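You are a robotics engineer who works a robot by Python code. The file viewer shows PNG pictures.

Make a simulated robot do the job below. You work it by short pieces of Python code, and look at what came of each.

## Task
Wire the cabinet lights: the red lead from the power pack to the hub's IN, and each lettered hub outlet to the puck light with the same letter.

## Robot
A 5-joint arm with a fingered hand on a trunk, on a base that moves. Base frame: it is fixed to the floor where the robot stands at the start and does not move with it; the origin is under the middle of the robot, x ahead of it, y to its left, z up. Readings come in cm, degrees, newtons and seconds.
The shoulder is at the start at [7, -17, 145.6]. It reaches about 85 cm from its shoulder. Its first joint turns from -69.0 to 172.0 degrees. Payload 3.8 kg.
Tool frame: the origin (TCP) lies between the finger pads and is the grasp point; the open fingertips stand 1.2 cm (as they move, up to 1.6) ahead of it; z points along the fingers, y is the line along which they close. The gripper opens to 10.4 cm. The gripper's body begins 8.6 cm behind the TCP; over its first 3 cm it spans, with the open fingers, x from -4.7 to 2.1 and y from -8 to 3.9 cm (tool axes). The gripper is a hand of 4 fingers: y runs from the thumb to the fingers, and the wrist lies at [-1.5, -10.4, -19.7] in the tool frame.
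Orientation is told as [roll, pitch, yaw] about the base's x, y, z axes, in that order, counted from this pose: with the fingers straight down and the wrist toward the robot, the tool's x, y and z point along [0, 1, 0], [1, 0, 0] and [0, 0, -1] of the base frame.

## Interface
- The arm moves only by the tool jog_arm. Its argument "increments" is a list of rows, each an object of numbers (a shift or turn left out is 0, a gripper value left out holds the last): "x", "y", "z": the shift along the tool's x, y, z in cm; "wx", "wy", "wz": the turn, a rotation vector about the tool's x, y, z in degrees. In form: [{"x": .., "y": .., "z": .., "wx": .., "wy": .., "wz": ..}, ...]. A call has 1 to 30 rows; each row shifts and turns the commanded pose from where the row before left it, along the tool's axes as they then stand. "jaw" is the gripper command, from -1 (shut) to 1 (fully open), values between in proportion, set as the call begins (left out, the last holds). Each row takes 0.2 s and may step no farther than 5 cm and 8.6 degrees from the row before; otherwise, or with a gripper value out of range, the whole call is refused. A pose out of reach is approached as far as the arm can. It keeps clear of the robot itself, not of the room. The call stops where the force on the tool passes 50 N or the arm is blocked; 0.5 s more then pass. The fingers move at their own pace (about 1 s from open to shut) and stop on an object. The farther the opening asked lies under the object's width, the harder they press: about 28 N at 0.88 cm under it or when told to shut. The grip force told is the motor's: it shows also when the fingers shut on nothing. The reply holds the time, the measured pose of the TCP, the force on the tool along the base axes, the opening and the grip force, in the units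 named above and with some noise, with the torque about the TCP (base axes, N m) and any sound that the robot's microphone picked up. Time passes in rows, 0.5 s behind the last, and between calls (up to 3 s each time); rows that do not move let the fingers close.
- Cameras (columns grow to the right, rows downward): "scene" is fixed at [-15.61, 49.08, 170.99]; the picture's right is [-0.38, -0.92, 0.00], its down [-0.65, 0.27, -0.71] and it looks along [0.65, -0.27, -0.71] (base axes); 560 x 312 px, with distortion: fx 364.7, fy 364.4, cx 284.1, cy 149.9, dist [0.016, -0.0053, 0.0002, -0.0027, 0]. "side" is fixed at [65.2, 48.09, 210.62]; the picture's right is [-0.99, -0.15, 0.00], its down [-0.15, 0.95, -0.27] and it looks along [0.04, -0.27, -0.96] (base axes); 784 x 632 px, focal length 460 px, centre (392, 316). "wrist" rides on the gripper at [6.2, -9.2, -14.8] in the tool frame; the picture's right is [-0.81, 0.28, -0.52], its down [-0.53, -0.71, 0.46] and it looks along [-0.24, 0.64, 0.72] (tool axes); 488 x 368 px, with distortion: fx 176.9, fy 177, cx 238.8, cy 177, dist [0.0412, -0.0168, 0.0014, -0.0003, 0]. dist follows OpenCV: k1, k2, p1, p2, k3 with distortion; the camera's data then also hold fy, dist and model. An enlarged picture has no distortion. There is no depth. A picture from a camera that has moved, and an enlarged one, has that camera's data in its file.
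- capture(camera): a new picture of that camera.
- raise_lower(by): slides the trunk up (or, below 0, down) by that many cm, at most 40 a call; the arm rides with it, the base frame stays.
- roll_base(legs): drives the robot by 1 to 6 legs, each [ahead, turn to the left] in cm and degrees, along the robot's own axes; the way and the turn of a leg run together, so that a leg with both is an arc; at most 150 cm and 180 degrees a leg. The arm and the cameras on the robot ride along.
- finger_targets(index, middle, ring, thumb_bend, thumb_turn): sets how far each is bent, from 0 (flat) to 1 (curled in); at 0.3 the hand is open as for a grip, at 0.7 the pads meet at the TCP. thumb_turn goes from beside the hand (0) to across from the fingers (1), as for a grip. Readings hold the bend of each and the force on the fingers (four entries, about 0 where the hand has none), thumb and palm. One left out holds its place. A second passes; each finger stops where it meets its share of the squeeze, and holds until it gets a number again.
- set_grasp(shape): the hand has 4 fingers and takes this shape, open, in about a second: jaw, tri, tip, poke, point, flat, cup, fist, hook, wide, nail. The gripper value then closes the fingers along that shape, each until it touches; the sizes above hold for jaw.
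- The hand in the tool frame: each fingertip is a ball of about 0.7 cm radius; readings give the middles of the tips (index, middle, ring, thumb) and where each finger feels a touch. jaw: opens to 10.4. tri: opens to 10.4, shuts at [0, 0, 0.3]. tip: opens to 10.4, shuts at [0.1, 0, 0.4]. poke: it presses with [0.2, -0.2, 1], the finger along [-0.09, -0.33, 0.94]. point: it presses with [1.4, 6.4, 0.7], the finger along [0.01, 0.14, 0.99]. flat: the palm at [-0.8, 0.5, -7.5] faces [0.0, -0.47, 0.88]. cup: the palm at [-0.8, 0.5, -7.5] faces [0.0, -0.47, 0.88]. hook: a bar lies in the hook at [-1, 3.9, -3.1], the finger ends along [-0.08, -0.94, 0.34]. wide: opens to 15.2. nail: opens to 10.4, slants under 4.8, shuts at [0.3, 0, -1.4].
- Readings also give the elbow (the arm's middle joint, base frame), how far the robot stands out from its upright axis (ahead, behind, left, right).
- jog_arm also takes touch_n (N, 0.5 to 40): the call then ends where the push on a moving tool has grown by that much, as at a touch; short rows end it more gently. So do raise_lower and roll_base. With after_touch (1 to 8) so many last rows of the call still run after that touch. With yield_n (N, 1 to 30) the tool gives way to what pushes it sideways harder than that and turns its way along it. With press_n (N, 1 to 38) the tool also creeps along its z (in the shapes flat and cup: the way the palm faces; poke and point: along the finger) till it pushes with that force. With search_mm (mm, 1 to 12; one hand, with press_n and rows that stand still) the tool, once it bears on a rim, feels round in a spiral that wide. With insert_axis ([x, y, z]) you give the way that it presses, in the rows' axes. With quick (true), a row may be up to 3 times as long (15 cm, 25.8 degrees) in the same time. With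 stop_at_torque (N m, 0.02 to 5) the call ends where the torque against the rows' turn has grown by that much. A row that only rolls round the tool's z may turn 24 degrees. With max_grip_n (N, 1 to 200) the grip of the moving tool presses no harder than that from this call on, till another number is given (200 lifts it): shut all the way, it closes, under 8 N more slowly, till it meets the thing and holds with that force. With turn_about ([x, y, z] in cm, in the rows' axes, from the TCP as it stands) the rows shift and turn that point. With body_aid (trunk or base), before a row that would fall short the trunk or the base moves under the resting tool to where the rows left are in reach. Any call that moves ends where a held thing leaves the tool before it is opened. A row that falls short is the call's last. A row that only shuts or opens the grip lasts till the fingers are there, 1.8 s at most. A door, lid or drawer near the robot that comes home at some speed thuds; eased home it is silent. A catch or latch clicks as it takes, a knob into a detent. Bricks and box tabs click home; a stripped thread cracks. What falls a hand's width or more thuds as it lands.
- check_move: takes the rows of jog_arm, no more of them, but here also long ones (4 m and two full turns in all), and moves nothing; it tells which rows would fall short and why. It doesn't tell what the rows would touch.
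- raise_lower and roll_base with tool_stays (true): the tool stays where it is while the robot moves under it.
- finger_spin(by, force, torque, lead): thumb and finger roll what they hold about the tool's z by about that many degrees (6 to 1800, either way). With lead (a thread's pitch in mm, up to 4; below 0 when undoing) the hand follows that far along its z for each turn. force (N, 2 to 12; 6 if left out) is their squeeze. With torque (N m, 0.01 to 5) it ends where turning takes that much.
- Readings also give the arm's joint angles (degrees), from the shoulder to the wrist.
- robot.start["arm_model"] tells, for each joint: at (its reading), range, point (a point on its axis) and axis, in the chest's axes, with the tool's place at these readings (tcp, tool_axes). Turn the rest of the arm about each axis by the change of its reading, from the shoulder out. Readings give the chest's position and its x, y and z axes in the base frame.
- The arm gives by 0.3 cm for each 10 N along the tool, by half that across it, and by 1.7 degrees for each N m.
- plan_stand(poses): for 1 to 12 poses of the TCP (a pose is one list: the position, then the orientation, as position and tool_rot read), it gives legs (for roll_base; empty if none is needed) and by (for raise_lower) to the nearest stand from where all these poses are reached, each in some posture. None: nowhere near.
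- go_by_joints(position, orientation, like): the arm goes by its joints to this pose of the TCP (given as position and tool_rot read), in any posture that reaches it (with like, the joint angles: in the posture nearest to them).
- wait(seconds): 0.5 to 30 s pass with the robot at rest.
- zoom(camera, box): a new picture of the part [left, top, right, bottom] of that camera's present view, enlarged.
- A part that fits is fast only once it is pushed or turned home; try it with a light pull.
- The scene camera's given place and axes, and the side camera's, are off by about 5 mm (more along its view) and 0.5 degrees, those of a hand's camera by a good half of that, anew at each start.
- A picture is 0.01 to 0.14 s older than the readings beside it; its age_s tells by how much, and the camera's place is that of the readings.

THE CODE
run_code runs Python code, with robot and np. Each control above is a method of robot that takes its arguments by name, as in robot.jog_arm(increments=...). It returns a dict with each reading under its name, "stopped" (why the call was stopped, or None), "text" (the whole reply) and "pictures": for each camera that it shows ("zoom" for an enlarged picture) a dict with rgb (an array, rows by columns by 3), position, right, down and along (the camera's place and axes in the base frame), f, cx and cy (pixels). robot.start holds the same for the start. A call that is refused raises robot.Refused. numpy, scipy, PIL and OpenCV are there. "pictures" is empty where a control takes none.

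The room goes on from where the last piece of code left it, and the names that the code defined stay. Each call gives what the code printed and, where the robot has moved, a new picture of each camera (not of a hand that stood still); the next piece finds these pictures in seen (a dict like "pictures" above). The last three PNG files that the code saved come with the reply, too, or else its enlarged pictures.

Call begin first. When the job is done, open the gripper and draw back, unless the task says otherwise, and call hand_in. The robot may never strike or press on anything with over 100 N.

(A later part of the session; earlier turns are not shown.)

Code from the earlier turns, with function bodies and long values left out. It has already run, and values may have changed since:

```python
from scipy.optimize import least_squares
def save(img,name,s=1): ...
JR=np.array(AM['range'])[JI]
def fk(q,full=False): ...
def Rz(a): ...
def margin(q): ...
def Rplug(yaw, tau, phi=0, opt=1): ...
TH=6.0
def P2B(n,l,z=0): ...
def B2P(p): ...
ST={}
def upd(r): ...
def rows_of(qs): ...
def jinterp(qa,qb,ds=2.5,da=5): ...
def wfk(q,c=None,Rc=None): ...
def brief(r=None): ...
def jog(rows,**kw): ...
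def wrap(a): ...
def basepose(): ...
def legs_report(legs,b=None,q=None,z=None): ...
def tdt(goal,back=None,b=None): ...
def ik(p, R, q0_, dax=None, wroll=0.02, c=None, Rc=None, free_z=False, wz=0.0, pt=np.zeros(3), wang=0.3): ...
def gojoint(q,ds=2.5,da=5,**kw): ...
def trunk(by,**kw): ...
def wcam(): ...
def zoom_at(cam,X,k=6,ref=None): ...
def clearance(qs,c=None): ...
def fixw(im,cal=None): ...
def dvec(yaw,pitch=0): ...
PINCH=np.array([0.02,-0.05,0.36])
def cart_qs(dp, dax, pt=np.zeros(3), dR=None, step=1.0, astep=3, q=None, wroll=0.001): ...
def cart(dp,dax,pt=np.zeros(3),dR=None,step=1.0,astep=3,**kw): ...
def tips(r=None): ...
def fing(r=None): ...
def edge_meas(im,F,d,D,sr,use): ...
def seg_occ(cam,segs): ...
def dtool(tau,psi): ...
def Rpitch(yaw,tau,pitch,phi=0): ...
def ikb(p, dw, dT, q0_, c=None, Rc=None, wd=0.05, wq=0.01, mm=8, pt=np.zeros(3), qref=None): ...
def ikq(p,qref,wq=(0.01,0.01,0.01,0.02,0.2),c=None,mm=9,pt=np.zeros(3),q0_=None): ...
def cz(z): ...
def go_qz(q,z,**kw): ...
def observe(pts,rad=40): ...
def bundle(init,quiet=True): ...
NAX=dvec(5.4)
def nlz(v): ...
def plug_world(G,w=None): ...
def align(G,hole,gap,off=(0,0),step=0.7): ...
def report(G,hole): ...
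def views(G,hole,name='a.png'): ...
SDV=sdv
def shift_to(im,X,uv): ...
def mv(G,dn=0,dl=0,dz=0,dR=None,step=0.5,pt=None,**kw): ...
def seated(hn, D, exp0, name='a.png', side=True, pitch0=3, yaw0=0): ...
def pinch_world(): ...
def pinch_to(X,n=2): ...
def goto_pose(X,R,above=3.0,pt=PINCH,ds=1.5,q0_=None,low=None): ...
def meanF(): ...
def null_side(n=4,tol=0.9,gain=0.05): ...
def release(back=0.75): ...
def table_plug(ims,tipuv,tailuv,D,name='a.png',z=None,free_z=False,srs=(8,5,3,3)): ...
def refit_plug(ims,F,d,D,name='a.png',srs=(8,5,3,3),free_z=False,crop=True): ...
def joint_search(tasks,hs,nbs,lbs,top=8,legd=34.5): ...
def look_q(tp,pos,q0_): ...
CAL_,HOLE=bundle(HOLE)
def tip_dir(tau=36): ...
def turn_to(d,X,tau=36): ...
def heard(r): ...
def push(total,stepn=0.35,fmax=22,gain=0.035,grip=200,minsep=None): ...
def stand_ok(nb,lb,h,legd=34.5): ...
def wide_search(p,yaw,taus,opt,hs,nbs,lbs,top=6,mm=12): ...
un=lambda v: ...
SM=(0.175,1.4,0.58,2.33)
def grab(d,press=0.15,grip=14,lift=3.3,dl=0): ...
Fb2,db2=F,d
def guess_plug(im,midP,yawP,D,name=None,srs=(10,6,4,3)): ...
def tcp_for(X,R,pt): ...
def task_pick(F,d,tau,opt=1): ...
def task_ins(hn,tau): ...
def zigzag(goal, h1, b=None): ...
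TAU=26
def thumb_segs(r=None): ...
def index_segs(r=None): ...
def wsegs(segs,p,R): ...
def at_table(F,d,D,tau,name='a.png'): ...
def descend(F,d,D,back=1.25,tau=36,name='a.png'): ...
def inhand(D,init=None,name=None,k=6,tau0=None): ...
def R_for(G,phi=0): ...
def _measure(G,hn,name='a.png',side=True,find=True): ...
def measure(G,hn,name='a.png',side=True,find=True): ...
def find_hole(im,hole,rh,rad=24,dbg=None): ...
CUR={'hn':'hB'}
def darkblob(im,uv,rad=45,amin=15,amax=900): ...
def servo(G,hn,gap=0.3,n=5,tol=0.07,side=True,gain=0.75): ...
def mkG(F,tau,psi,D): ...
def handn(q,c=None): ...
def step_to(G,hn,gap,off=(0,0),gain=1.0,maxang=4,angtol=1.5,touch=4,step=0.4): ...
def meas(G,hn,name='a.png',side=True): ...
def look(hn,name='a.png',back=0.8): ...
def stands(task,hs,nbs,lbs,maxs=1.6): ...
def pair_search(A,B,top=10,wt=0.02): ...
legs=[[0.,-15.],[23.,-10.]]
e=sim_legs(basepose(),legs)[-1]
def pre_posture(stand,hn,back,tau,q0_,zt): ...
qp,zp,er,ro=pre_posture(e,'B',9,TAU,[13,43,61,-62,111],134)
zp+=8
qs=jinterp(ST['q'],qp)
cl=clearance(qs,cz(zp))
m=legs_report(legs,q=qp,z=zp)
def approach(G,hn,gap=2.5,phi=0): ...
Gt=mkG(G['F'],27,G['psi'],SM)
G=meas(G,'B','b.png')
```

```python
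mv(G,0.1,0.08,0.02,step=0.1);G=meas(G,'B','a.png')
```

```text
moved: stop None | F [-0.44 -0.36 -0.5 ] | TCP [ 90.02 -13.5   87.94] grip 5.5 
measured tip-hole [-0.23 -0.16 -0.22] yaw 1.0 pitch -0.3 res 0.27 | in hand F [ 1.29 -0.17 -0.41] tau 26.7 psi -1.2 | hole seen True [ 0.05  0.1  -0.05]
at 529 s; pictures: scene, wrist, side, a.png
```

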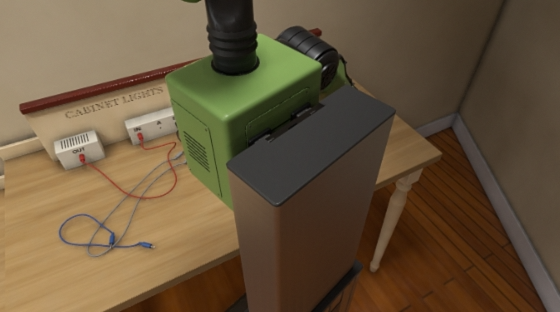

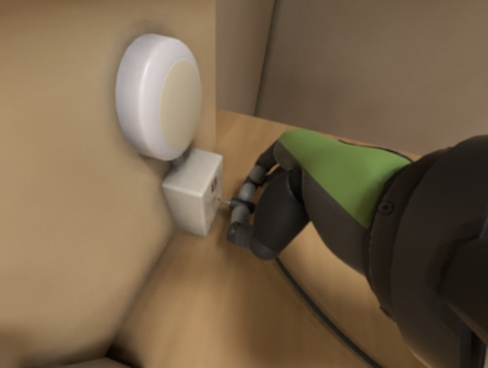

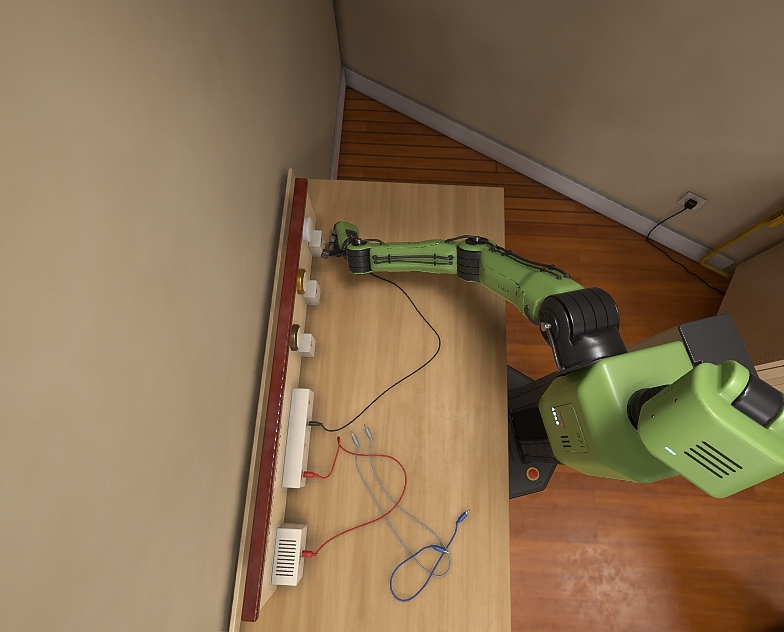

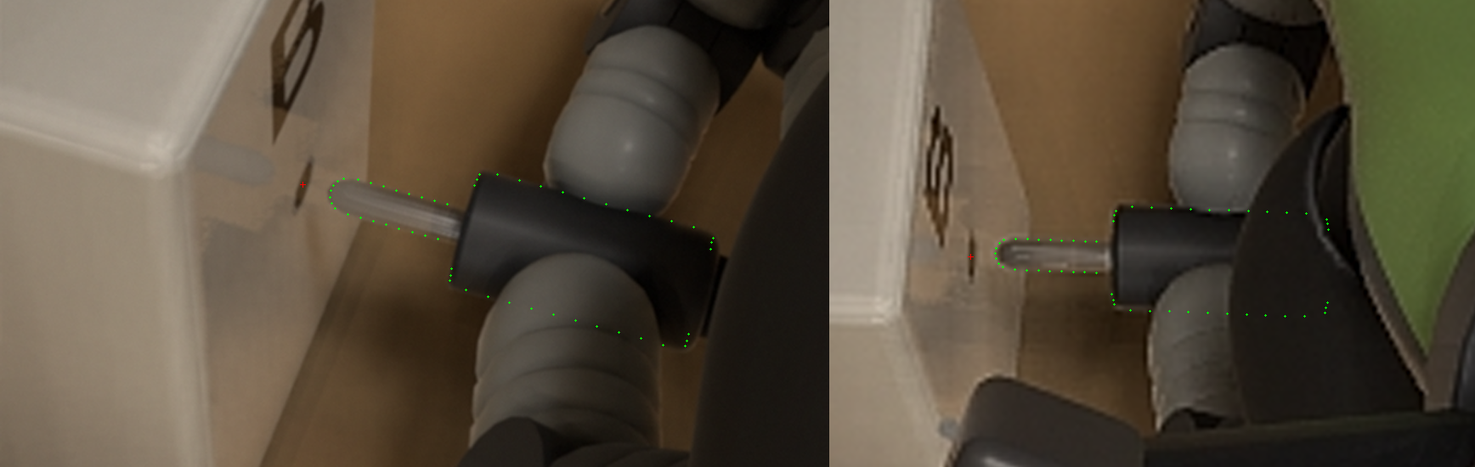

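```python
mv(G,0.85,0.03,0.03,step=0.15,touch_n=3)
look('B','a.png',back=0.6)
```

```text
moved: stop None | F [-2.68 -0.75 -0.3 ] | TCP [ 90.78 -13.43  87.99] grip 11.2
at 531 s; pictures: scene, wrist, side, a.png
```

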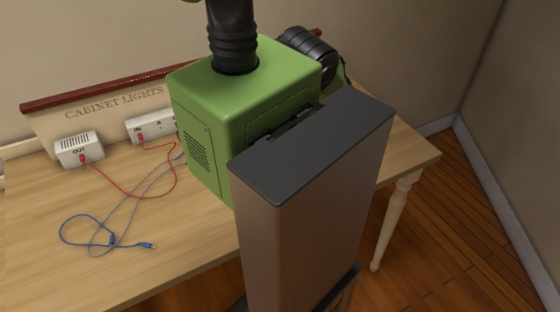

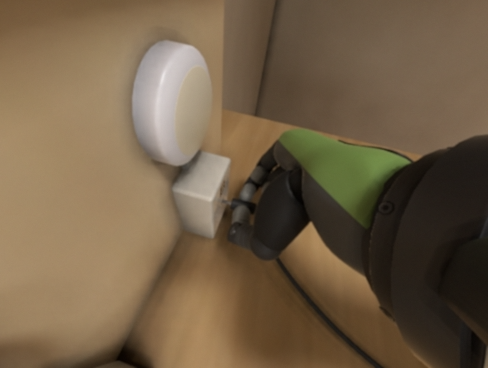

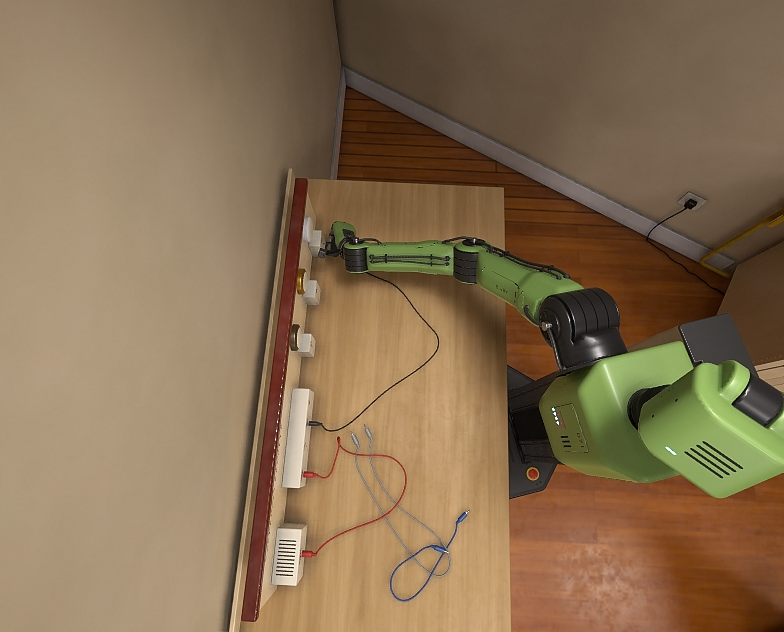

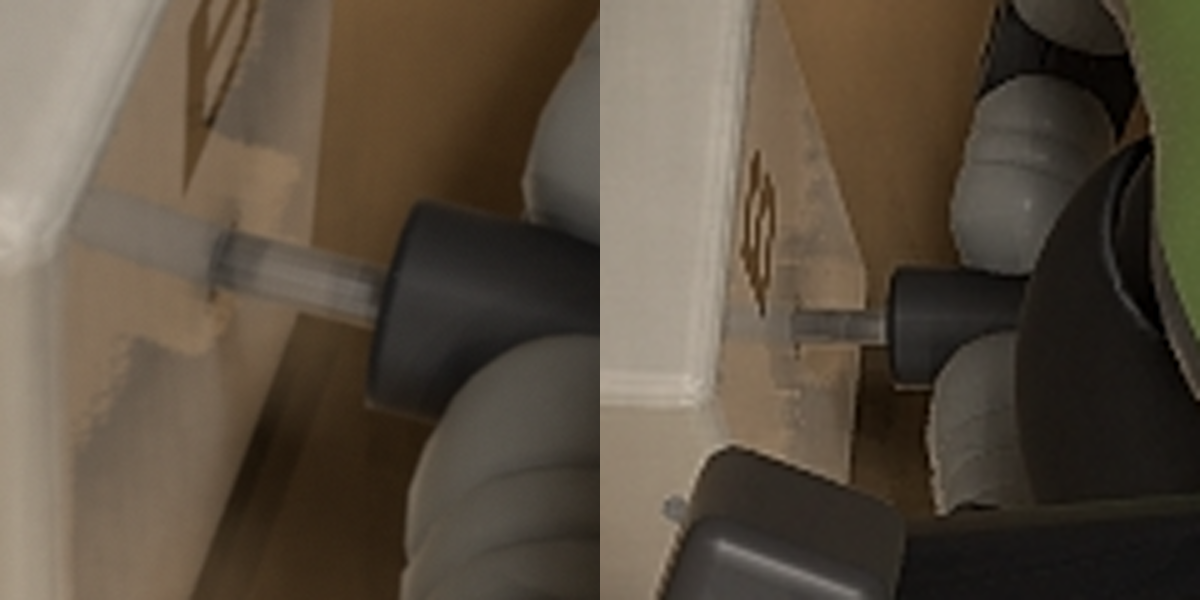

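```python
r=jog([{}]*4,jaw=-1,max_grip_n=200);brief()
sn=push(1.8,stepn=0.3,fmax=18);print(sn)
look('B','a.png',back=0.6)
```

```text
stop: None | P [ 90.54 -14.38  88.01] | q [ 10.9  42.5  63.6 -62.5 112.7] | F [-2.6, 0.5, 1.3] T [0.02, -0.06, 0.02] | open 0.43 grip 28.1 | base [ 27.99  33.01 135.5 ] 16.2
  0.30 F [-1.85  1.68 -0.1 ] TCP [ 90.98 -13.4   87.96] grip 28.5 sep 2.00 [] 
  0.60 F [-4.99 -0.73 -0.4 ] TCP [ 91.12 -13.41  87.99] grip 28.0 sep 2.11 [] 
  0.90 F [-7.83  0.04 -0.8 ] TCP [ 91.35 -13.44  87.81] grip 28.2 sep 2.02 [] 
  1.20 F [-10.04   1.15  -1.  ] TCP [ 91.4  -13.43  87.8 ] grip 28.3 sep 2.02 [] 
  1.50 F [-9.87  0.83  0.8 ] TCP [ 91.92 -13.38  87.83] grip 27.8 sep 2.02 ['heard: snap'] 
True
at 536 s; pictures: scene, wrist, side, a.png
```

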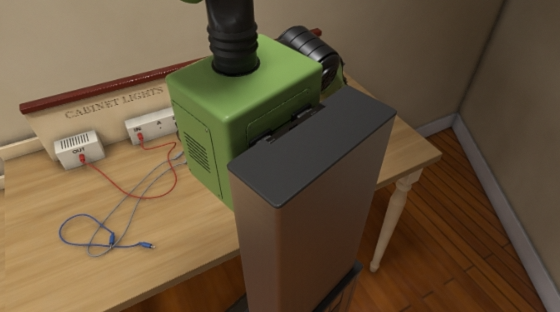

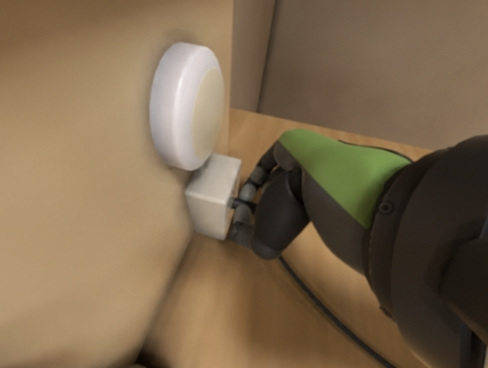

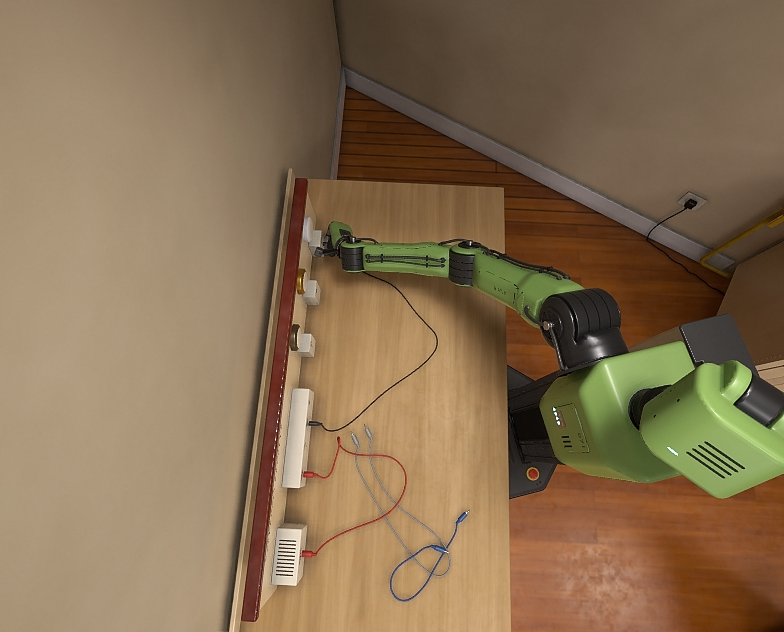

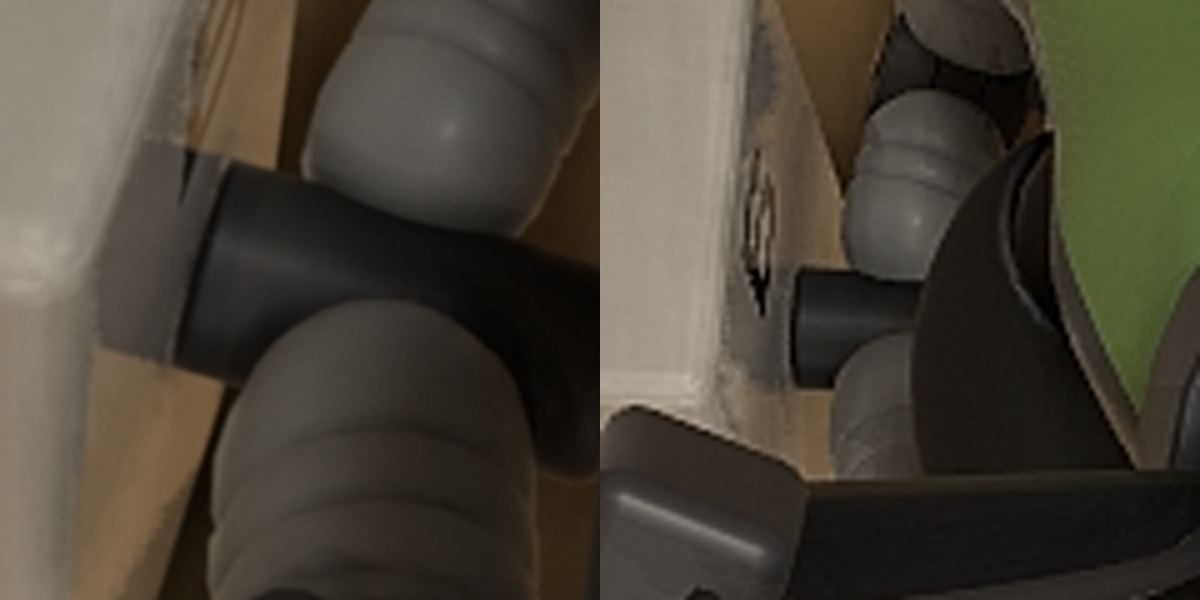

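```python
sn=push(0.15,stepn=0.15,fmax=18)
release(0.55)
look('B','a.png')
```

```text
0.15 F [-10.38  -0.32  -1.1 ] TCP [ 91.93 -13.38  87.83] grip 28.1 sep 2.02 [] 
  moved: stop None | F [-3.51  0.03 -0.4 ] | TCP [ 91.9  -13.37  87.84] grip 28.1 
stop: None | P [ 91.77 -14.29  87.85] | q [ 13.2  41.8  60.6 -60.2 112.1] | F [-0.1, 0.0, -0.1] T [0.0, 0.01, 0.01] | open 2.62 grip 0.0 | base [ 27.98  32.99 135.67] 16.2
stop: None | P [ 86.24 -14.51  92.96] | q [ -3.3  50.   84.9 -74.2 122.3] | F [-0.7, 0.9, 0.8] T [0.0, 0.03, 0.01] | open 2.62 grip 0.1 | base [ 27.95  32.97 135.67] 16.2
at 543 s; pictures: scene, wrist, side, a.png
```

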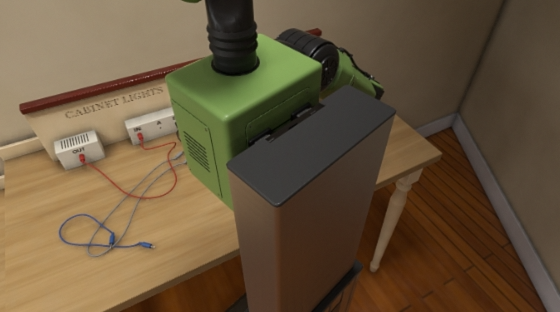

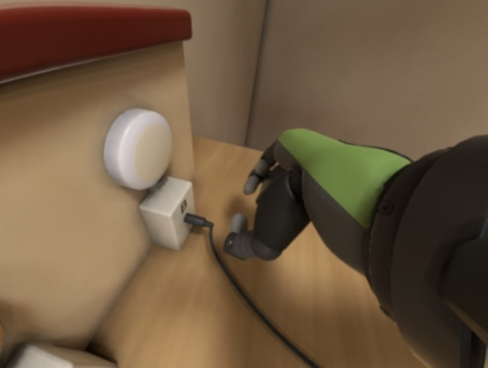

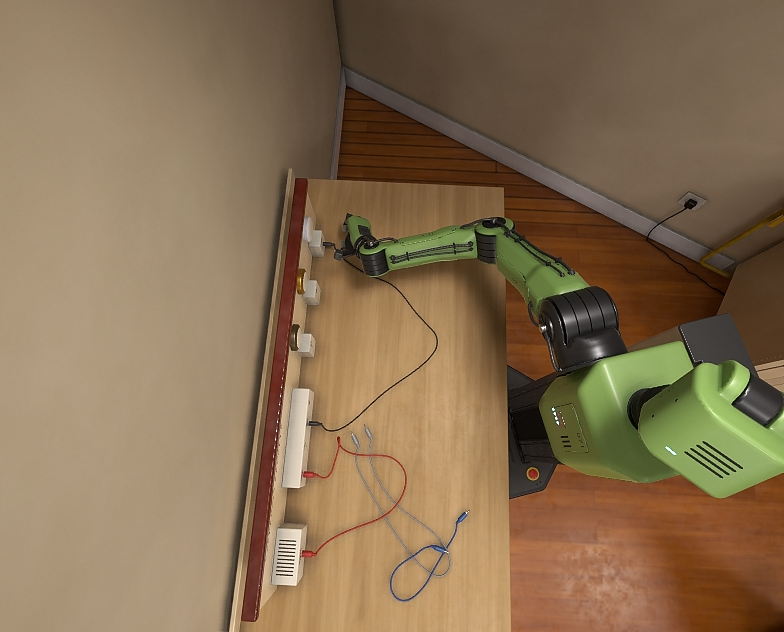

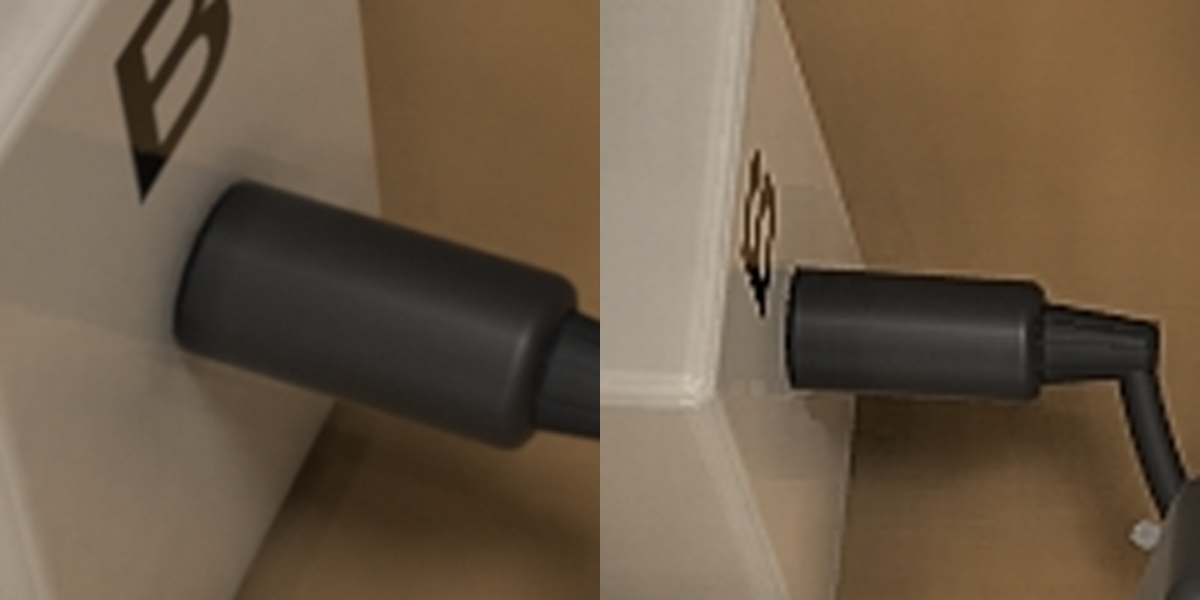

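```python
trunk(148-ST['c'][2]);brief()
a=robot.zoom(camera='side',box=[300,410,480,620])['pictures']['zoom'];save(a['rgb'],'a.png')
b=robot.zoom(camera='side',box=[380,500,490,610])['pictures']['zoom'];save(b['rgb'],'b.png')
c=robot.zoom(camera='side',box=[300,405,410,490])['pictures']['zoom'];save(c['rgb'],'c.png')
```

```text
stop: None | P [ 86.22 -14.62 105.27] | q [ -3.5  50.2  85.  -73.9 122.1] | F [-0.1, 0.3, 1.0] T [-0.02, -0.02, -0.01] | open 2.62 grip 0.2 | base [ 27.91  33.   147.83] 16.2
at 544 s; pictures: scene, wrist, side, a.png, b.png, c.png
```

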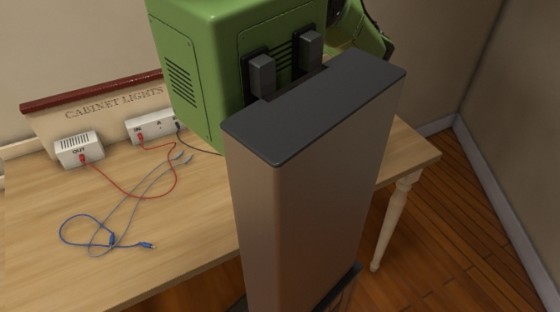

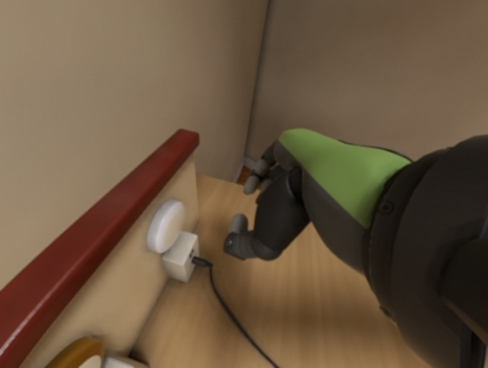

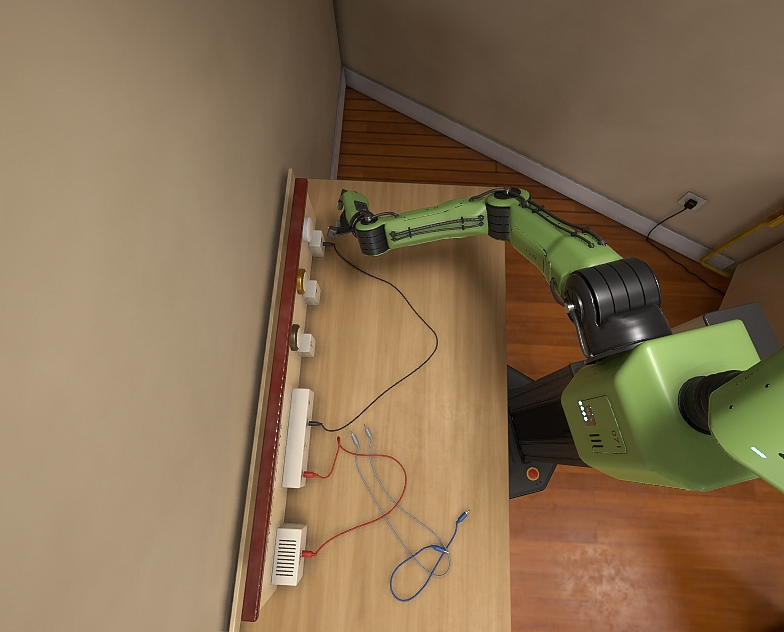

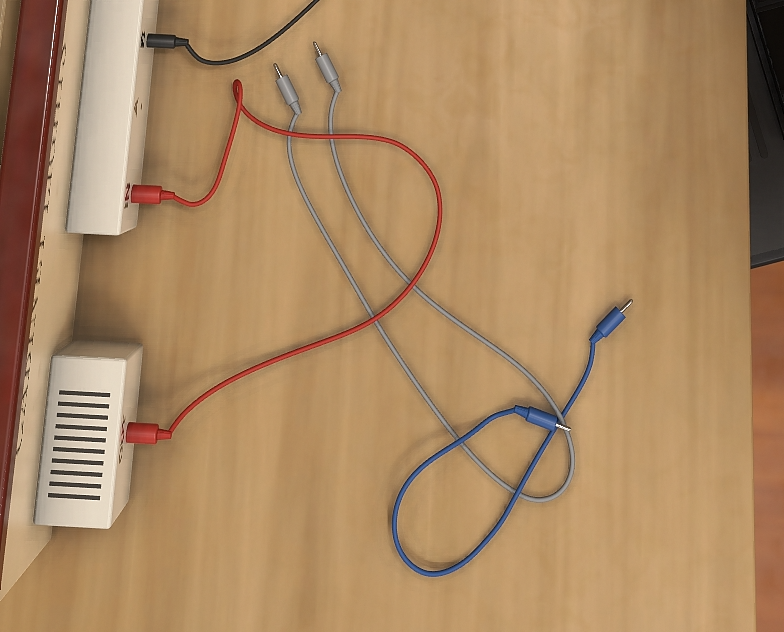

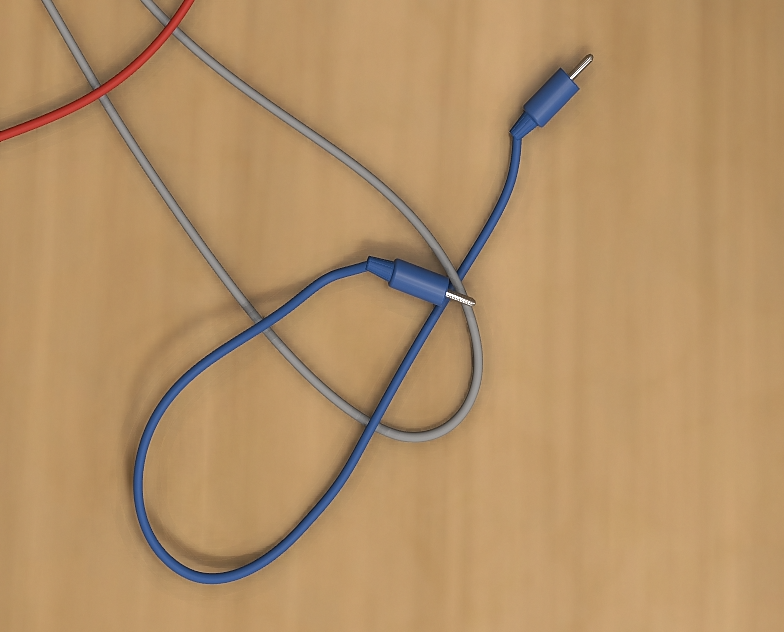

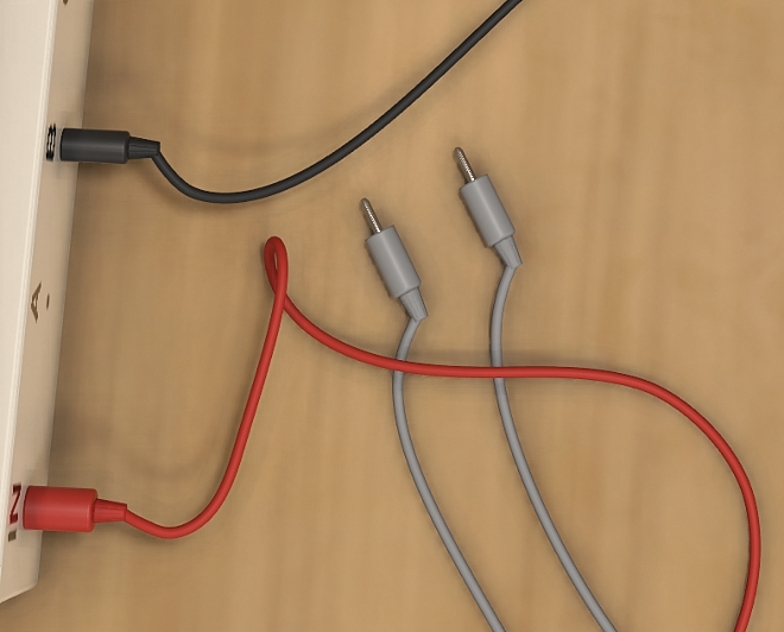

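```python
s=zoom_at('side',Fb2,6,SDV);sc=zoom_at('scene',Fb2,6,seen['scene'] if 'scene' in seen else None)
Fb,db=refit_plug([s,sc],Fb2,db2,SM,'a.png',(8,5,3,3),True)
print(B2P(Fb),db,B2P(Fb2),db2)
dh=db.copy();dh[2]=0;dh/=np.linalg.norm(dh)
A=stands(task_pick(Fb,dh,TAU),range(60,150,10),range(-4,30,4),range(0,70,4),9)
for k in A[:12]: print(round(k[0],2),k[1:])
```

```text
plug mid [49.85 70.33 85.95] P [56.92 64.73 85.95] yaw base 168.0 P 162.0 pitch -11.1 res 0.51
[55.84 65.08 85.72] [-0.96  0.2  -0.19] [56.06 65.11 85.85] [-0.97  0.21  0.1 ]
2.31 (110, 16, 24, [(np.float64(141.1), [-42.0, 53.0, 71.0, 12.0, 98.0])])
2.61 (110, 16, 20, [(np.float64(137.6), [-43.0, 60.0, 76.0, 8.0, 105.0])])
2.7 (120, 12, 16, [(np.float64(139.5), [-39.0, 56.0, 50.0, 25.0, 107.0])])
2.78 (120, 12, 20, [(np.float64(142.7), [-37.0, 50.0, 45.0, 29.0, 101.0])])
2.79 (110, 12, 24, [(np.float64(140.0), [-42.0, 56.0, 65.0, 19.0, 101.0])])
2.84 (100, 16, 36, [(np.float64(142.3), [-47.0, 49.0, 79.0, 13.0, 87.0])])
2.88 (120, 12, 12, [(np.float64(135.8), [-41.0, 62.0, 53.0, 23.0, 114.0])])
2.94 (100, 16, 32, [(np.float64(139.6), [-47.0, 55.0, 84.0, 8.0, 93.0])])
3.06 (110, 12, 20, [(np.float64(136.7), [-43.0, 62.0, 68.0, 16.0, 107.0])])
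3.25 (110, 16, 16, [(np.float64(133.9), [-44.0, 68.0, 78.0, 6.0, 112.0])])
3.26 (100, 16, 28, [(np.float64(136.5), [-47.0, 62.0, 88.0, 4.0, 99.0])])
3.29 (120, 12, 8, [(np.float64(131.8), [-43.0, 69.0, 55.0, 22.0, 121.0])])
at 544 s; pictures: a.png
```

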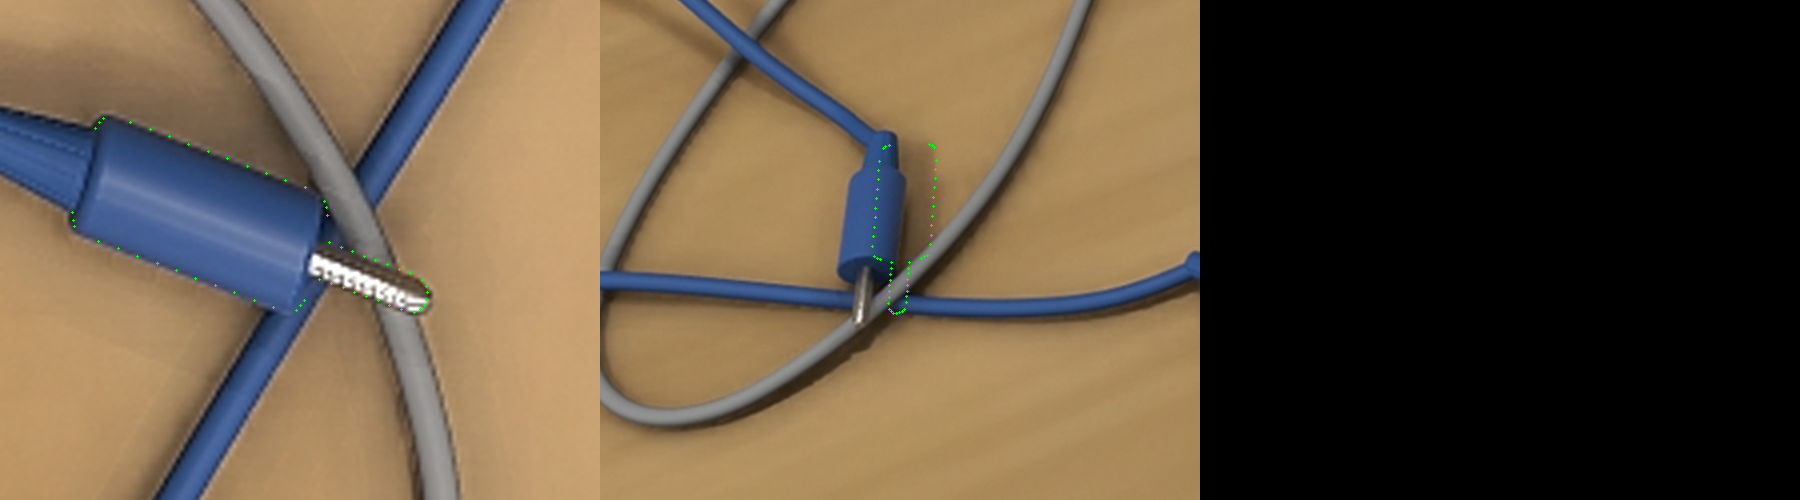

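```python
def soft_path(q,targets,c,Rc,dG,yaws=None,wy=0.0,wp=0.05,wr=0.03,wq=0.05,roll0=0,pitch0=0):
    qs=[np.array(q,float)];info=[]
    for k,T in enumerate(targets):
        qp=qs[-1]
        def f(v):
            p,R=wfk(v,c,Rc);d=R@dG;pitch=np.degrees(np.arcsin(d[2]));roll=np.degrees(np.arcsin(-R[2,1]));yw=np.degrees(np.arctan2(d[1],d[0]))-TH
            lim=np.clip(14-np.minimum(v-JR[:,0],JR[:,1]-v),0,None)*0.3
            return np.r_[(p+R@PINCH-T)*2,wp*(pitch-pitch0),wr*(roll-roll0),(wy*wrap(yw-yaws[k]) if yaws is not None else 0),wq*(v-qp),lim,max(0,25-v[2])*0.2]
        v=least_squares(f,qp).x;qs.append(v);p,R=wfk(v,c,Rc);d=R@dG
        info.append([np.linalg.norm(p+R@PINCH-T),np.degrees(np.arctan2(d[1],d[0]))-TH,np.degrees(np.arcsin(d[2])),np.degrees(np.arcsin(-R[2,1]))])
    return qs,np.array(info)
dh=db2.copy();dh[2]=0;dh/=np.linalg.norm(dh);ywb=np.degrees(np.arctan2(dh[1],dh[0]))
A=stands(task_pick(Fb2,dh,30),range(80,130,5),range(4,30,4),range(8,50,4),9)
for k in A[:8]: print(round(k[0],2),k[1:])
st=(16,24,110);Rc=Rz(st[2]+TH);X=Fb2-1.25*db2;X[2]=85.9
v,e=ik(X,Rplug(ywb,30),[-42,53,71,12,98],c=P2B(16,24,141),Rc=Rc,free_z=True,pt=PINCH);print(v,e)
c=P2B(16,24,148.3);X0=X+[0,0,148.3-141-v[5]]
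qs,info=soft_path(v[:5],[X0+[0,0,z] for z in np.arange(2,48,2)],c,Rc,dtool(30,0))
for q,i in list(zip(qs[1:],info))[::2]: print(q.round(0),i.round(1),B2P(wfk(q,c,Rc)[0]).round(0))
```

```text
2.53 (110, 16, 24, [(np.float64(140.7), [-41.0, 53.0, 68.0, 18.0, 100.0])])
2.74 (105, 16, 32, [(np.float64(142.7), [-44.0, 48.0, 70.0, 20.0, 92.0])])
2.75 (110, 16, 20, [(np.float64(137.4), [-42.0, 59.0, 72.0, 14.0, 106.0])])
2.8 (105, 16, 28, [(np.float64(140.0), [-44.0, 54.0, 75.0, 15.0, 97.0])])
2.92 (115, 12, 20, [(np.float64(139.4), [-39.0, 55.0, 54.0, 28.0, 106.0])])
2.98 (120, 12, 16, [(np.float64(138.8), [-37.0, 55.0, 46.0, 31.0, 109.0])])
2.99 (115, 12, 24, [(np.float64(142.3), [-38.0, 50.0, 49.0, 32.0, 100.0])])
3.02 (110, 12, 28, [(np.float64(142.1), [-41.0, 51.0, 57.0, 29.0, 98.0])])
[-41.29  52.91  68.12  17.62  99.92  -0.17] 3.680611371237319e-12
[-44.  57.  70.  21. 100.] [  0.  167.4  -0.    0.2] [57. 65. 94.]
[-51.  67.  70.  31. 101.] [   0.  -180.     0.2    1.8] [57. 65. 98.]
[-52.  72.  66.  46.  99.] [   0.  -167.9    4.1    0.1] [ 57.  65. 102.]
[-52.  76.  61.  61.  95.] [   0.  -156.     6.7   -4.4] [ 57.  65. 106.]
[-52.  80.  57.  74.  90.] [   0.  -144.5    7.5   -9.2] [ 57.  65. 110.]
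[-52.  84.  54.  85.  86.] [   0.  -133.8    7.8  -13.6] [ 57.  65. 114.]
[-52.  88.  51.  96.  83.] [   0.  -124.1    8.   -17.4] [ 57.  64. 118.]
[-52.  92.  48. 104.  88.] [   0.2 -120.    13.8  -15.8] [ 56.  64. 122.]
[-51.  93.  46. 109. 109.] [   0.6 -128.4   29.    -5. ] [ 56.  64. 126.]
[-45.  92.  44. 115. 123.] [   0.9 -133.5   38.9   -1. ] [ 56.  65. 130.]
[-37.  92.  43. 121. 130.] [   1.3 -128.8   42.5   -4.6] [ 56.  65. 134.]
[-27.  91.  42. 126. 133.] [   1.6 -119.5   41.2  -11.9] [ 56.  65. 138.]
at 544 s; pictures: none, as the robot has not moved
```

```python
def soft_path(q,targets,c,Rc,dG,yaws=None,pitches=None,wy=0.0,wp=0.05,wr=0.03,wq=0.05,qpref=None,wpref=0.0):
    qs=[np.array(q,float)];info=[]
    for k,T in enumerate(targets):
        qp=qs[-1]
        def f(v):
            p,R=wfk(v,c,Rc);d=R@dG;pitch=np.degrees(np.arcsin(d[2]));roll=np.degrees(np.arcsin(-R[2,1]));yv=R[:,1];yw=np.degrees(np.arctan2(yv[1],yv[0]))+90-TH
            pitch=np.degrees(np.arctan2(d[2],d@dvec(yw+TH)))
            lim=np.clip(12-np.minimum(v-JR[:,0],JR[:,1]-v),0,None)*2
            return np.r_[(p+R@PINCH-T)*3,wp*(pitch-(0 if pitches is None else pitches[k])),wr*roll,(wy*wrap(yw-yaws[k]) if yaws is not None else 0),wq*(v-qp),lim,max(0,25-v[2])*0.2,(wpref*(v-qpref[k]) if qpref is not None else [])]
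        v=least_squares(f,qp).x;qs.append(v);info.append(pose_info(v,c,Rc,dG))
    return qs,np.array(info)
def pose_info(v,c,Rc,dG):
    p,R=wfk(v,c,Rc);d=R@dG;yv=R[:,1];yw=np.degrees(np.arctan2(yv[1],yv[0]))+90-TH
    return np.r_[B2P(p+R@PINCH),wrap(yw),np.degrees(np.arctan2(d[2],d@dvec(yw+TH))),np.degrees(np.arcsin(-R[2,1]))]
zs=np.arange(2,48,2)
qsU,info=soft_path(v[:5],[X0+[0,0,z] for z in zs],c,Rc,dtool(26,0),pitches=np.interp(zs,[0,46],[4,60]),wp=0.03,wr=0.03)
for q,i in list(zip(qsU[1:],info))[::2]: print(q.round(0),i.round(0))
# way up from the insertion posture at the hub-C stand (to be run backwards)
c2=P2B(16,55,148.3);Rc2=Rz(38+TH);qi,zi,er,ro=pre_posture((16,55,38),'hC',6,TAU,[13,43,61,-80,128],134);print(qi,zi,ro,pose_info(qi,c2,Rc2,dtool(26,0)))
P0=pose_info(qi,c2,Rc2,dtool(26,0))[:3];P1=np.array([76,15,140.])
T=[P2B(*(P0+(P1-P0)*t)) for t in np.linspace(0,1,21)[1:]]
qsD,info=soft_path(qi,T,c2,Rc2,dtool(26,0),pitches=np.linspace(0,60,20),wp=0.03,wr=0.03)
for q,i in list(zip(qsD[1:],info))[1::2]: print(q.round(0),i.round(0))
```

```text
[-44.  57.  69.  22. 101.] [ 57.  65.  95. 167.   4.   0.]
[-50.  66.  69.  32. 103.] [ 57.  65.  99. 178.   7.   2.]
[-53.  73.  66.  45. 106.] [  57.   65.  103. -172.   11.    4.]
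[-54.  77.  62.  59. 107.] [  57.   65.  107. -164.   16.    4.]
[-54.  81.  58.  71. 109.] [  57.   65.  111. -157.   22.    3.]
[-53.  83.  54.  82. 111.] [  57.   65.  115. -151.   27.    2.]
[-52.  86.  51.  92. 113.] [  57.   65.  119. -146.   31.    1.]
[-51.  88.  48. 102. 115.] [  57.   65.  123. -141.   36.    0.]
[-51.  90.  46. 104. 143.] [  57.   66.  126. -147.   49.   21.]
[-45.  90.  45. 106. 146.] [  57.   68.  129. -147.   51.   17.]
[-37.  90.  44. 108. 146.] [  56.   69.  132. -147.   50.   10.]
[-28.  90.  43. 109. 146.] [  56.   71.  136. -147.   49.    0.]
[ -1.41  48.12  88.68 -95.89 133.73] 129.52271570297327 -5.324190789759095 [ 82.79  30.84 107.85  -0.6    0.    -5.32]
[  -2.   51.   92. -103.  136.] [ 82.  29. 111.  -5.   2.  -9.]
[ -10.   58.  100. -103.  142.] [ 81.  28. 114.  -2.   6. -14.]
[ -20.   66.  106. -103.  151.] [ 81.  26. 117.  -1.  12. -19.]
[ -36.   80.  110. -103.  160.] [ 80.  25. 121.   6.  12. -31.]
[ -46.   89.  109. -104.  160.] [ 81.  23. 123.  14.   6. -43.]
[ -44.   89.  105. -106.  160.] [ 82.  21. 125.   7.   9. -45.]
[ -41.   89.  101. -107.  160.] [ 83.  20. 127.  -1.  13. -47.]
[ -38.   89.   97. -109.  160.] [ 84.  17. 130. -12.  19. -48.]
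[ -34.   89.   91. -110.  160.] [ 85.  15. 133. -23.  26. -46.]
[ -28.   89.   85. -110.  160.] [ 86.  12. 137. -35.  34. -42.]
at 544 s; pictures: none, as the robot has not moved
```

```python
from scipy.optimize import brentq
zs=np.arange(2,50,2);dl=np.interp(zs,[0,24,48],[0,0,14])
qsU,info=soft_path(v[:5],[X0+[0,0,z]+d_*dvec(TH+85) for z,d_ in zip(zs,dl)],c,Rc,dtool(26,0),pitches=np.interp(zs,[0,48],[4,45]),wp=0.03,wr=0.03)
for q,i in list(zip(qsU[1:],info))[1::2]: print(q.round(0),i.round(0))
def level(q,z,zt=148.3):
    f=lambda a:(lambda pr:(pr[0]+pr[1]@PINCH)[2])(fk(np.r_[a,q[1:]]))+zt-z
    aa=np.arange(-60,100,5.);ff=[f(a) for a in aa];i=[k for k in range(len(aa)-1) if ff[k]<0<=ff[k+1]][0]
    return np.r_[brentq(f,aa[i],aa[i+1]),q[1:]]
for QH in ([26,56,88,-92,150],[26,56,100,-80,130],[26,70,95,-70,120]):
  print(QH)
  for t in np.linspace(0,1,9):
    q=level(qsU[-1]*(1-t)+np.array(QH)*t,140);print('  ',q.round(0),pose_info(q,np.array([0,0,148.3]),Rz(TH),dtool(26,0)).round(0))
```

```text
[-47.  62.  70.  26. 102.] [ 57.  65.  97. 173.   5.   1.]
[-52.  70.  69.  38. 104.] [  57.   65.  101. -176.    7.    3.]
[-54.  76.  64.  52. 105.] [  57.   65.  105. -166.   12.    3.]
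[-54.  79.  60.  65. 105.] [  57.   65.  109. -159.   18.    2.]
[-54.  83.  56.  77. 106.] [  57.   65.  113. -151.   22.    1.]
[-54.  86.  52.  88. 107.] [  57.   65.  117. -145.   26.   -0.]
[-52.  91.  49.  93. 109.] [  57.   67.  121. -141.   25.   -1.]
[-49.  94.  45.  98. 112.] [  58.   69.  125. -139.   25.   -1.]
[-45.  97.  42. 101. 117.] [  58.   72.  129. -140.   24.   -1.]
[-41. 100.  38. 102. 123.] [  58.   74.  133. -143.   24.   -0.]
[-35. 101.  36. 102. 131.] [  58.   76.  137. -149.   24.   -1.]
[-29. 102.  34.  99. 141.] [  58.   79.  141. -156.   26.   -1.]
[26, 56, 88, -92, 150]
   [-32. 102.  34.  99. 141.] [ 36. -59. 140.  94.  26.   1.]
   [-20.  96.  41.  75. 142.] [ 43. -62. 140.  75.  25. -12.]
   [-12.  90.  48.  51. 143.] [ 48. -66. 140.  55.  30. -20.]
   [ -4.  85.  54.  27. 144.] [ 52. -69. 140.  35.  38. -21.]
   [  3.  79.  61.   3. 145.] [ 54. -72. 140.  15.  47. -17.]
   [ 11.  73.  68. -20. 146.] [ 55. -74. 140.  -2.  53.  -9.]
   [ 19.  67.  75. -44. 148.] [ 55. -73. 140. -17.  54.   2.]
   [ 27.  62.  81. -68. 149.] [ 54. -71. 140. -29.  50.  13.]
   [ 35.  56.  88. -92. 150.] [ 53. -66. 140. -42.  41.  23.]
[26, 56, 100, -80, 130]
   [-32. 102.  34.  99. 141.] [ 36. -59. 140.  94.  26.   1.]
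   [-20.  96.  42.  77. 139.] [ 43. -61. 140.  79.  25. -14.]
   [-11.  90.  51.  54. 138.] [ 49. -63. 140.  63.  27. -23.]
   [ -4.  85.  59.  32. 137.] [ 53. -64. 140.  46.  33. -27.]
   [  2.  79.  67.   9. 135.] [ 56. -65. 140.  29.  39. -26.]
   [  8.  73.  75. -13. 134.] [ 58. -65. 140.  14.  44. -21.]
   [ 14.  67.  84. -35. 133.] [ 59. -64. 140.   2.  47. -14.]
   [ 20.  62.  92. -58. 131.] [ 58. -62. 140.  -8.  46.  -6.]
   [ 25.  56. 100. -80. 130.] [ 57. -58. 140. -17.  41.   2.]
[26, 70, 95, -70, 120]
   [-32. 102.  34.  99. 141.] [ 36. -59. 140.  94.  26.   1.]
   [-22.  98.  42.  78. 138.] [ 43. -61. 140.  81.  22. -12.]
   [-15.  94.  49.  57. 135.] [ 48. -63. 140.  68.  21. -22.]
   [ -9.  90.  57.  36. 133.] [ 52. -65. 140.  54.  22. -28.]
   [ -5.  86.  65.  14. 130.] [ 55. -66. 140.  39.  24. -31.]
   [ -0.  82.  72.  -7. 128.] [ 56. -68. 140.  24.  26. -32.]
   [  4.  78.  80. -28. 125.] [ 56. -68. 140.  10.  28. -30.]
   [  9.  74.  87. -49. 123.] [ 55. -67. 140.  -2.  29. -26.]
   [ 14.  70.  95. -70. 120.] [ 53. -65. 140. -13.  28. -22.]
at 544 s; pictures: none, as the robot has not moved
```

```python
qraise=np.array([-44.,68,68,38,103])
r=upd(robot.roll_base(legs=[[-13,0]]));brief()
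qs=jinterp(ST['q'],qraise);cl=clearance(qs);print(cl,[B2P(wfk(q)[0]).round(0) for q in qs[::6]]);assert cl[0]<90 and cl[1]>95
gojoint(qraise);brief()
b=basepose();legs=tdt((16,24,110));print(legs);m=legs_report(legs)
```

```text
stop: None | P [ 73.66 -18.14 105.41] | q [ -3.5  50.2  85.  -73.9 122.1] | F [0.4, 0.6, -0.1] T [0.01, 0.0, 0.03] | open 2.62 grip 0.2 | base [ 15.08  29.21 147.92] 16.3
[ 76.46 100.84 114.94] [array([ 74., -18., 105.]), array([ 74., -19., 102.]), array([ 69., -16., 100.]), array([ 60., -13., 101.])]
stop: None | P [ 58.62 -11.94 101.37] | q [-43.9  67.8  68.6  37.1 103.1] | F [-0.3, -0.2, -1.2] T [0.04, 0.02, 0.0] | open 2.62 grip 0.1 | base [ 15.28  29.3  147.89] 16.3
[[0.0, 81.48618344696297], [-5.352758891066319, 0.0], [0.0, 12.234660696574167]]
end [ 16.  24. 110.] hand max n 80.7 hand l range -12.0 70.0 n min 55.0 hand z 101.9 column max n 34.7 leg dist 60.0 base n min 15.0
at 550 s; pictures: scene, wrist, side
```

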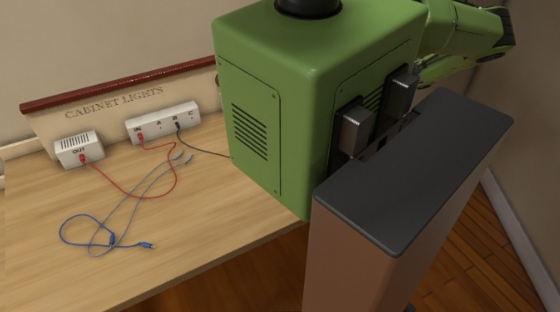

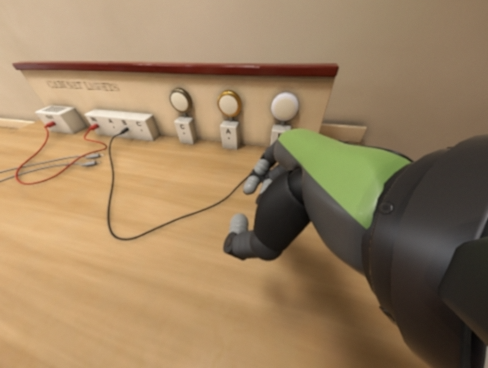

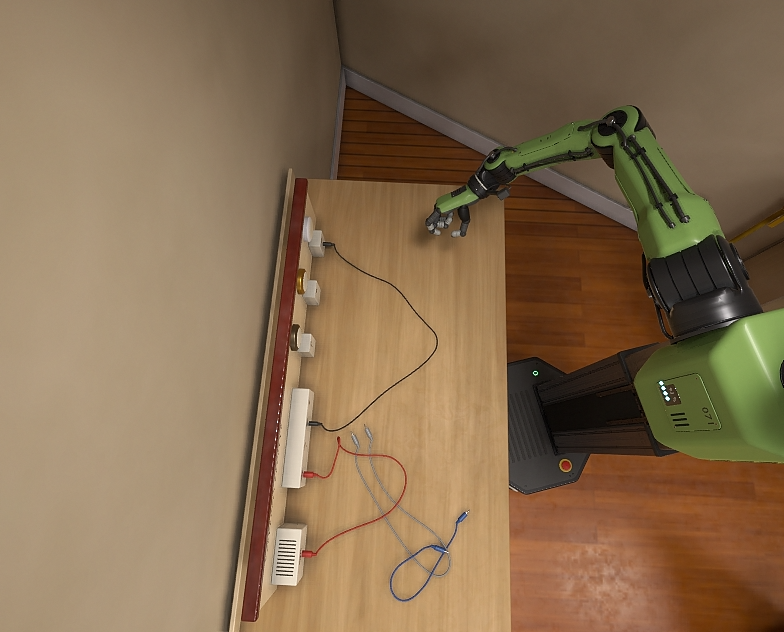

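```python
legs=tdt((14.8,24.5,109));print(legs);m=legs_report(legs);assert m[1]<34
r=upd(robot.roll_base(legs=legs));brief();print(basepose())
v,e=ik(X,Rplug(ywb,30),[-42,53,71,12,98],free_z=True,pt=PINCH);print(v,e,ST['c'][2]+v[5])
```

```text
[[0.0, 68.052906523796], [-4.827273377974467, 0.0], [0.0, 24.66793761974114]]
end [ 14.8  24.5 109. ] hand max n 80.7 hand l range -12.0 70.0 n min 54.0 hand z 101.9 column max n 33.3 leg dist 60.0 base n min 15.0
stop: None | P [ 54.45  69.51 101.51] | q [-44.   68.   68.6  37.5 103. ] | F [0.3, 0.7, -0.8] T [0.0, -0.02, 0.01] | open 2.62 grip 0.1 | base [ 14.82  24.73 147.97] 108.5
[ 14.82  24.73 108.49]
[-42.19  54.65  68.74  18.44 100.66  -7.99] 3.3964369094974245e-09 139.9758534629442
at 556 s; pictures: scene, wrist, side
```

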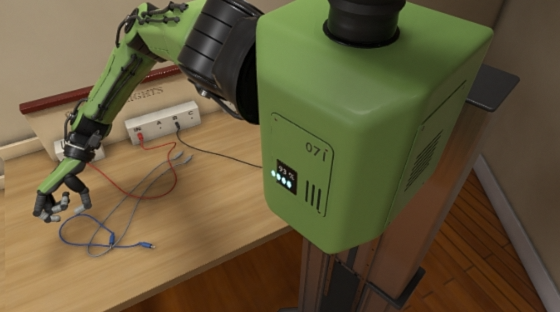

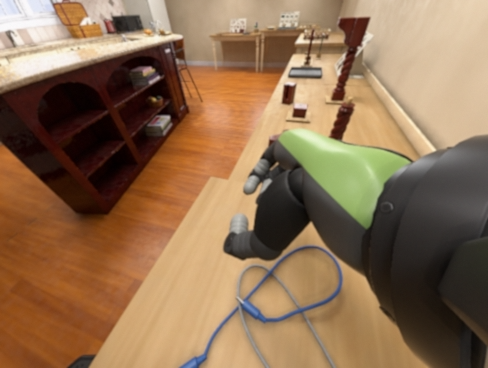

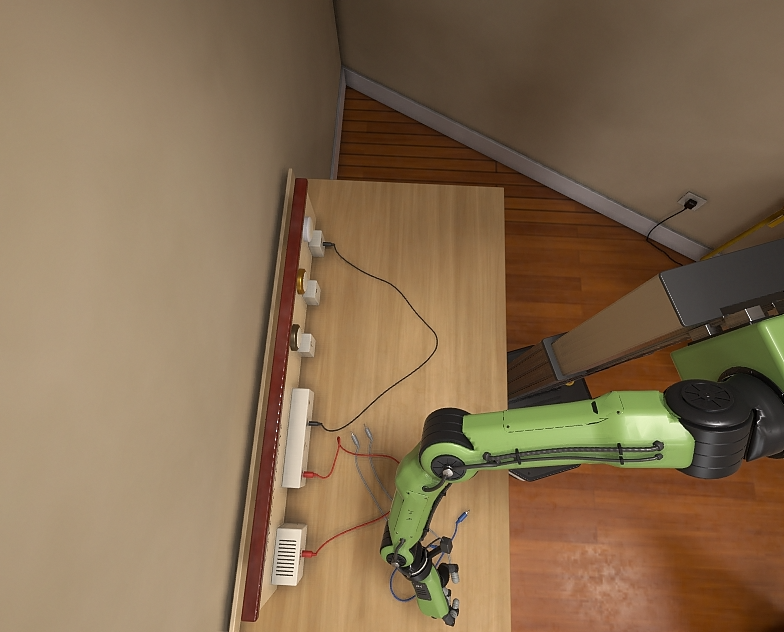

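```python
w=wcam();i1=fixw(zoom_at('wrist',Fb2,6,w))
Fb,db=refit_plug([i1],Fb2,db2,SM,'b.png',(14,10,6,4,3),True)
Fb_,db_=refit_plug([i1,s],Fb,db,SM,'a.png',(10,6,4,3),True)
save(zoom_at('wrist',Fb2,3,w)['rgb'],'c.png',2)
```

```text
plug mid [49.89 70.44 86.01] P [56.98 64.84 86.01] yaw base 168.8 P 162.8 pitch -2.9 res 0.31
plug mid [49.88 70.38 86.3 ] P [56.97 64.78 86.3 ] yaw base 167.9 P 161.9 pitch -7.4 res 0.69
at 556 s; pictures: b.png, a.png, c.png
```

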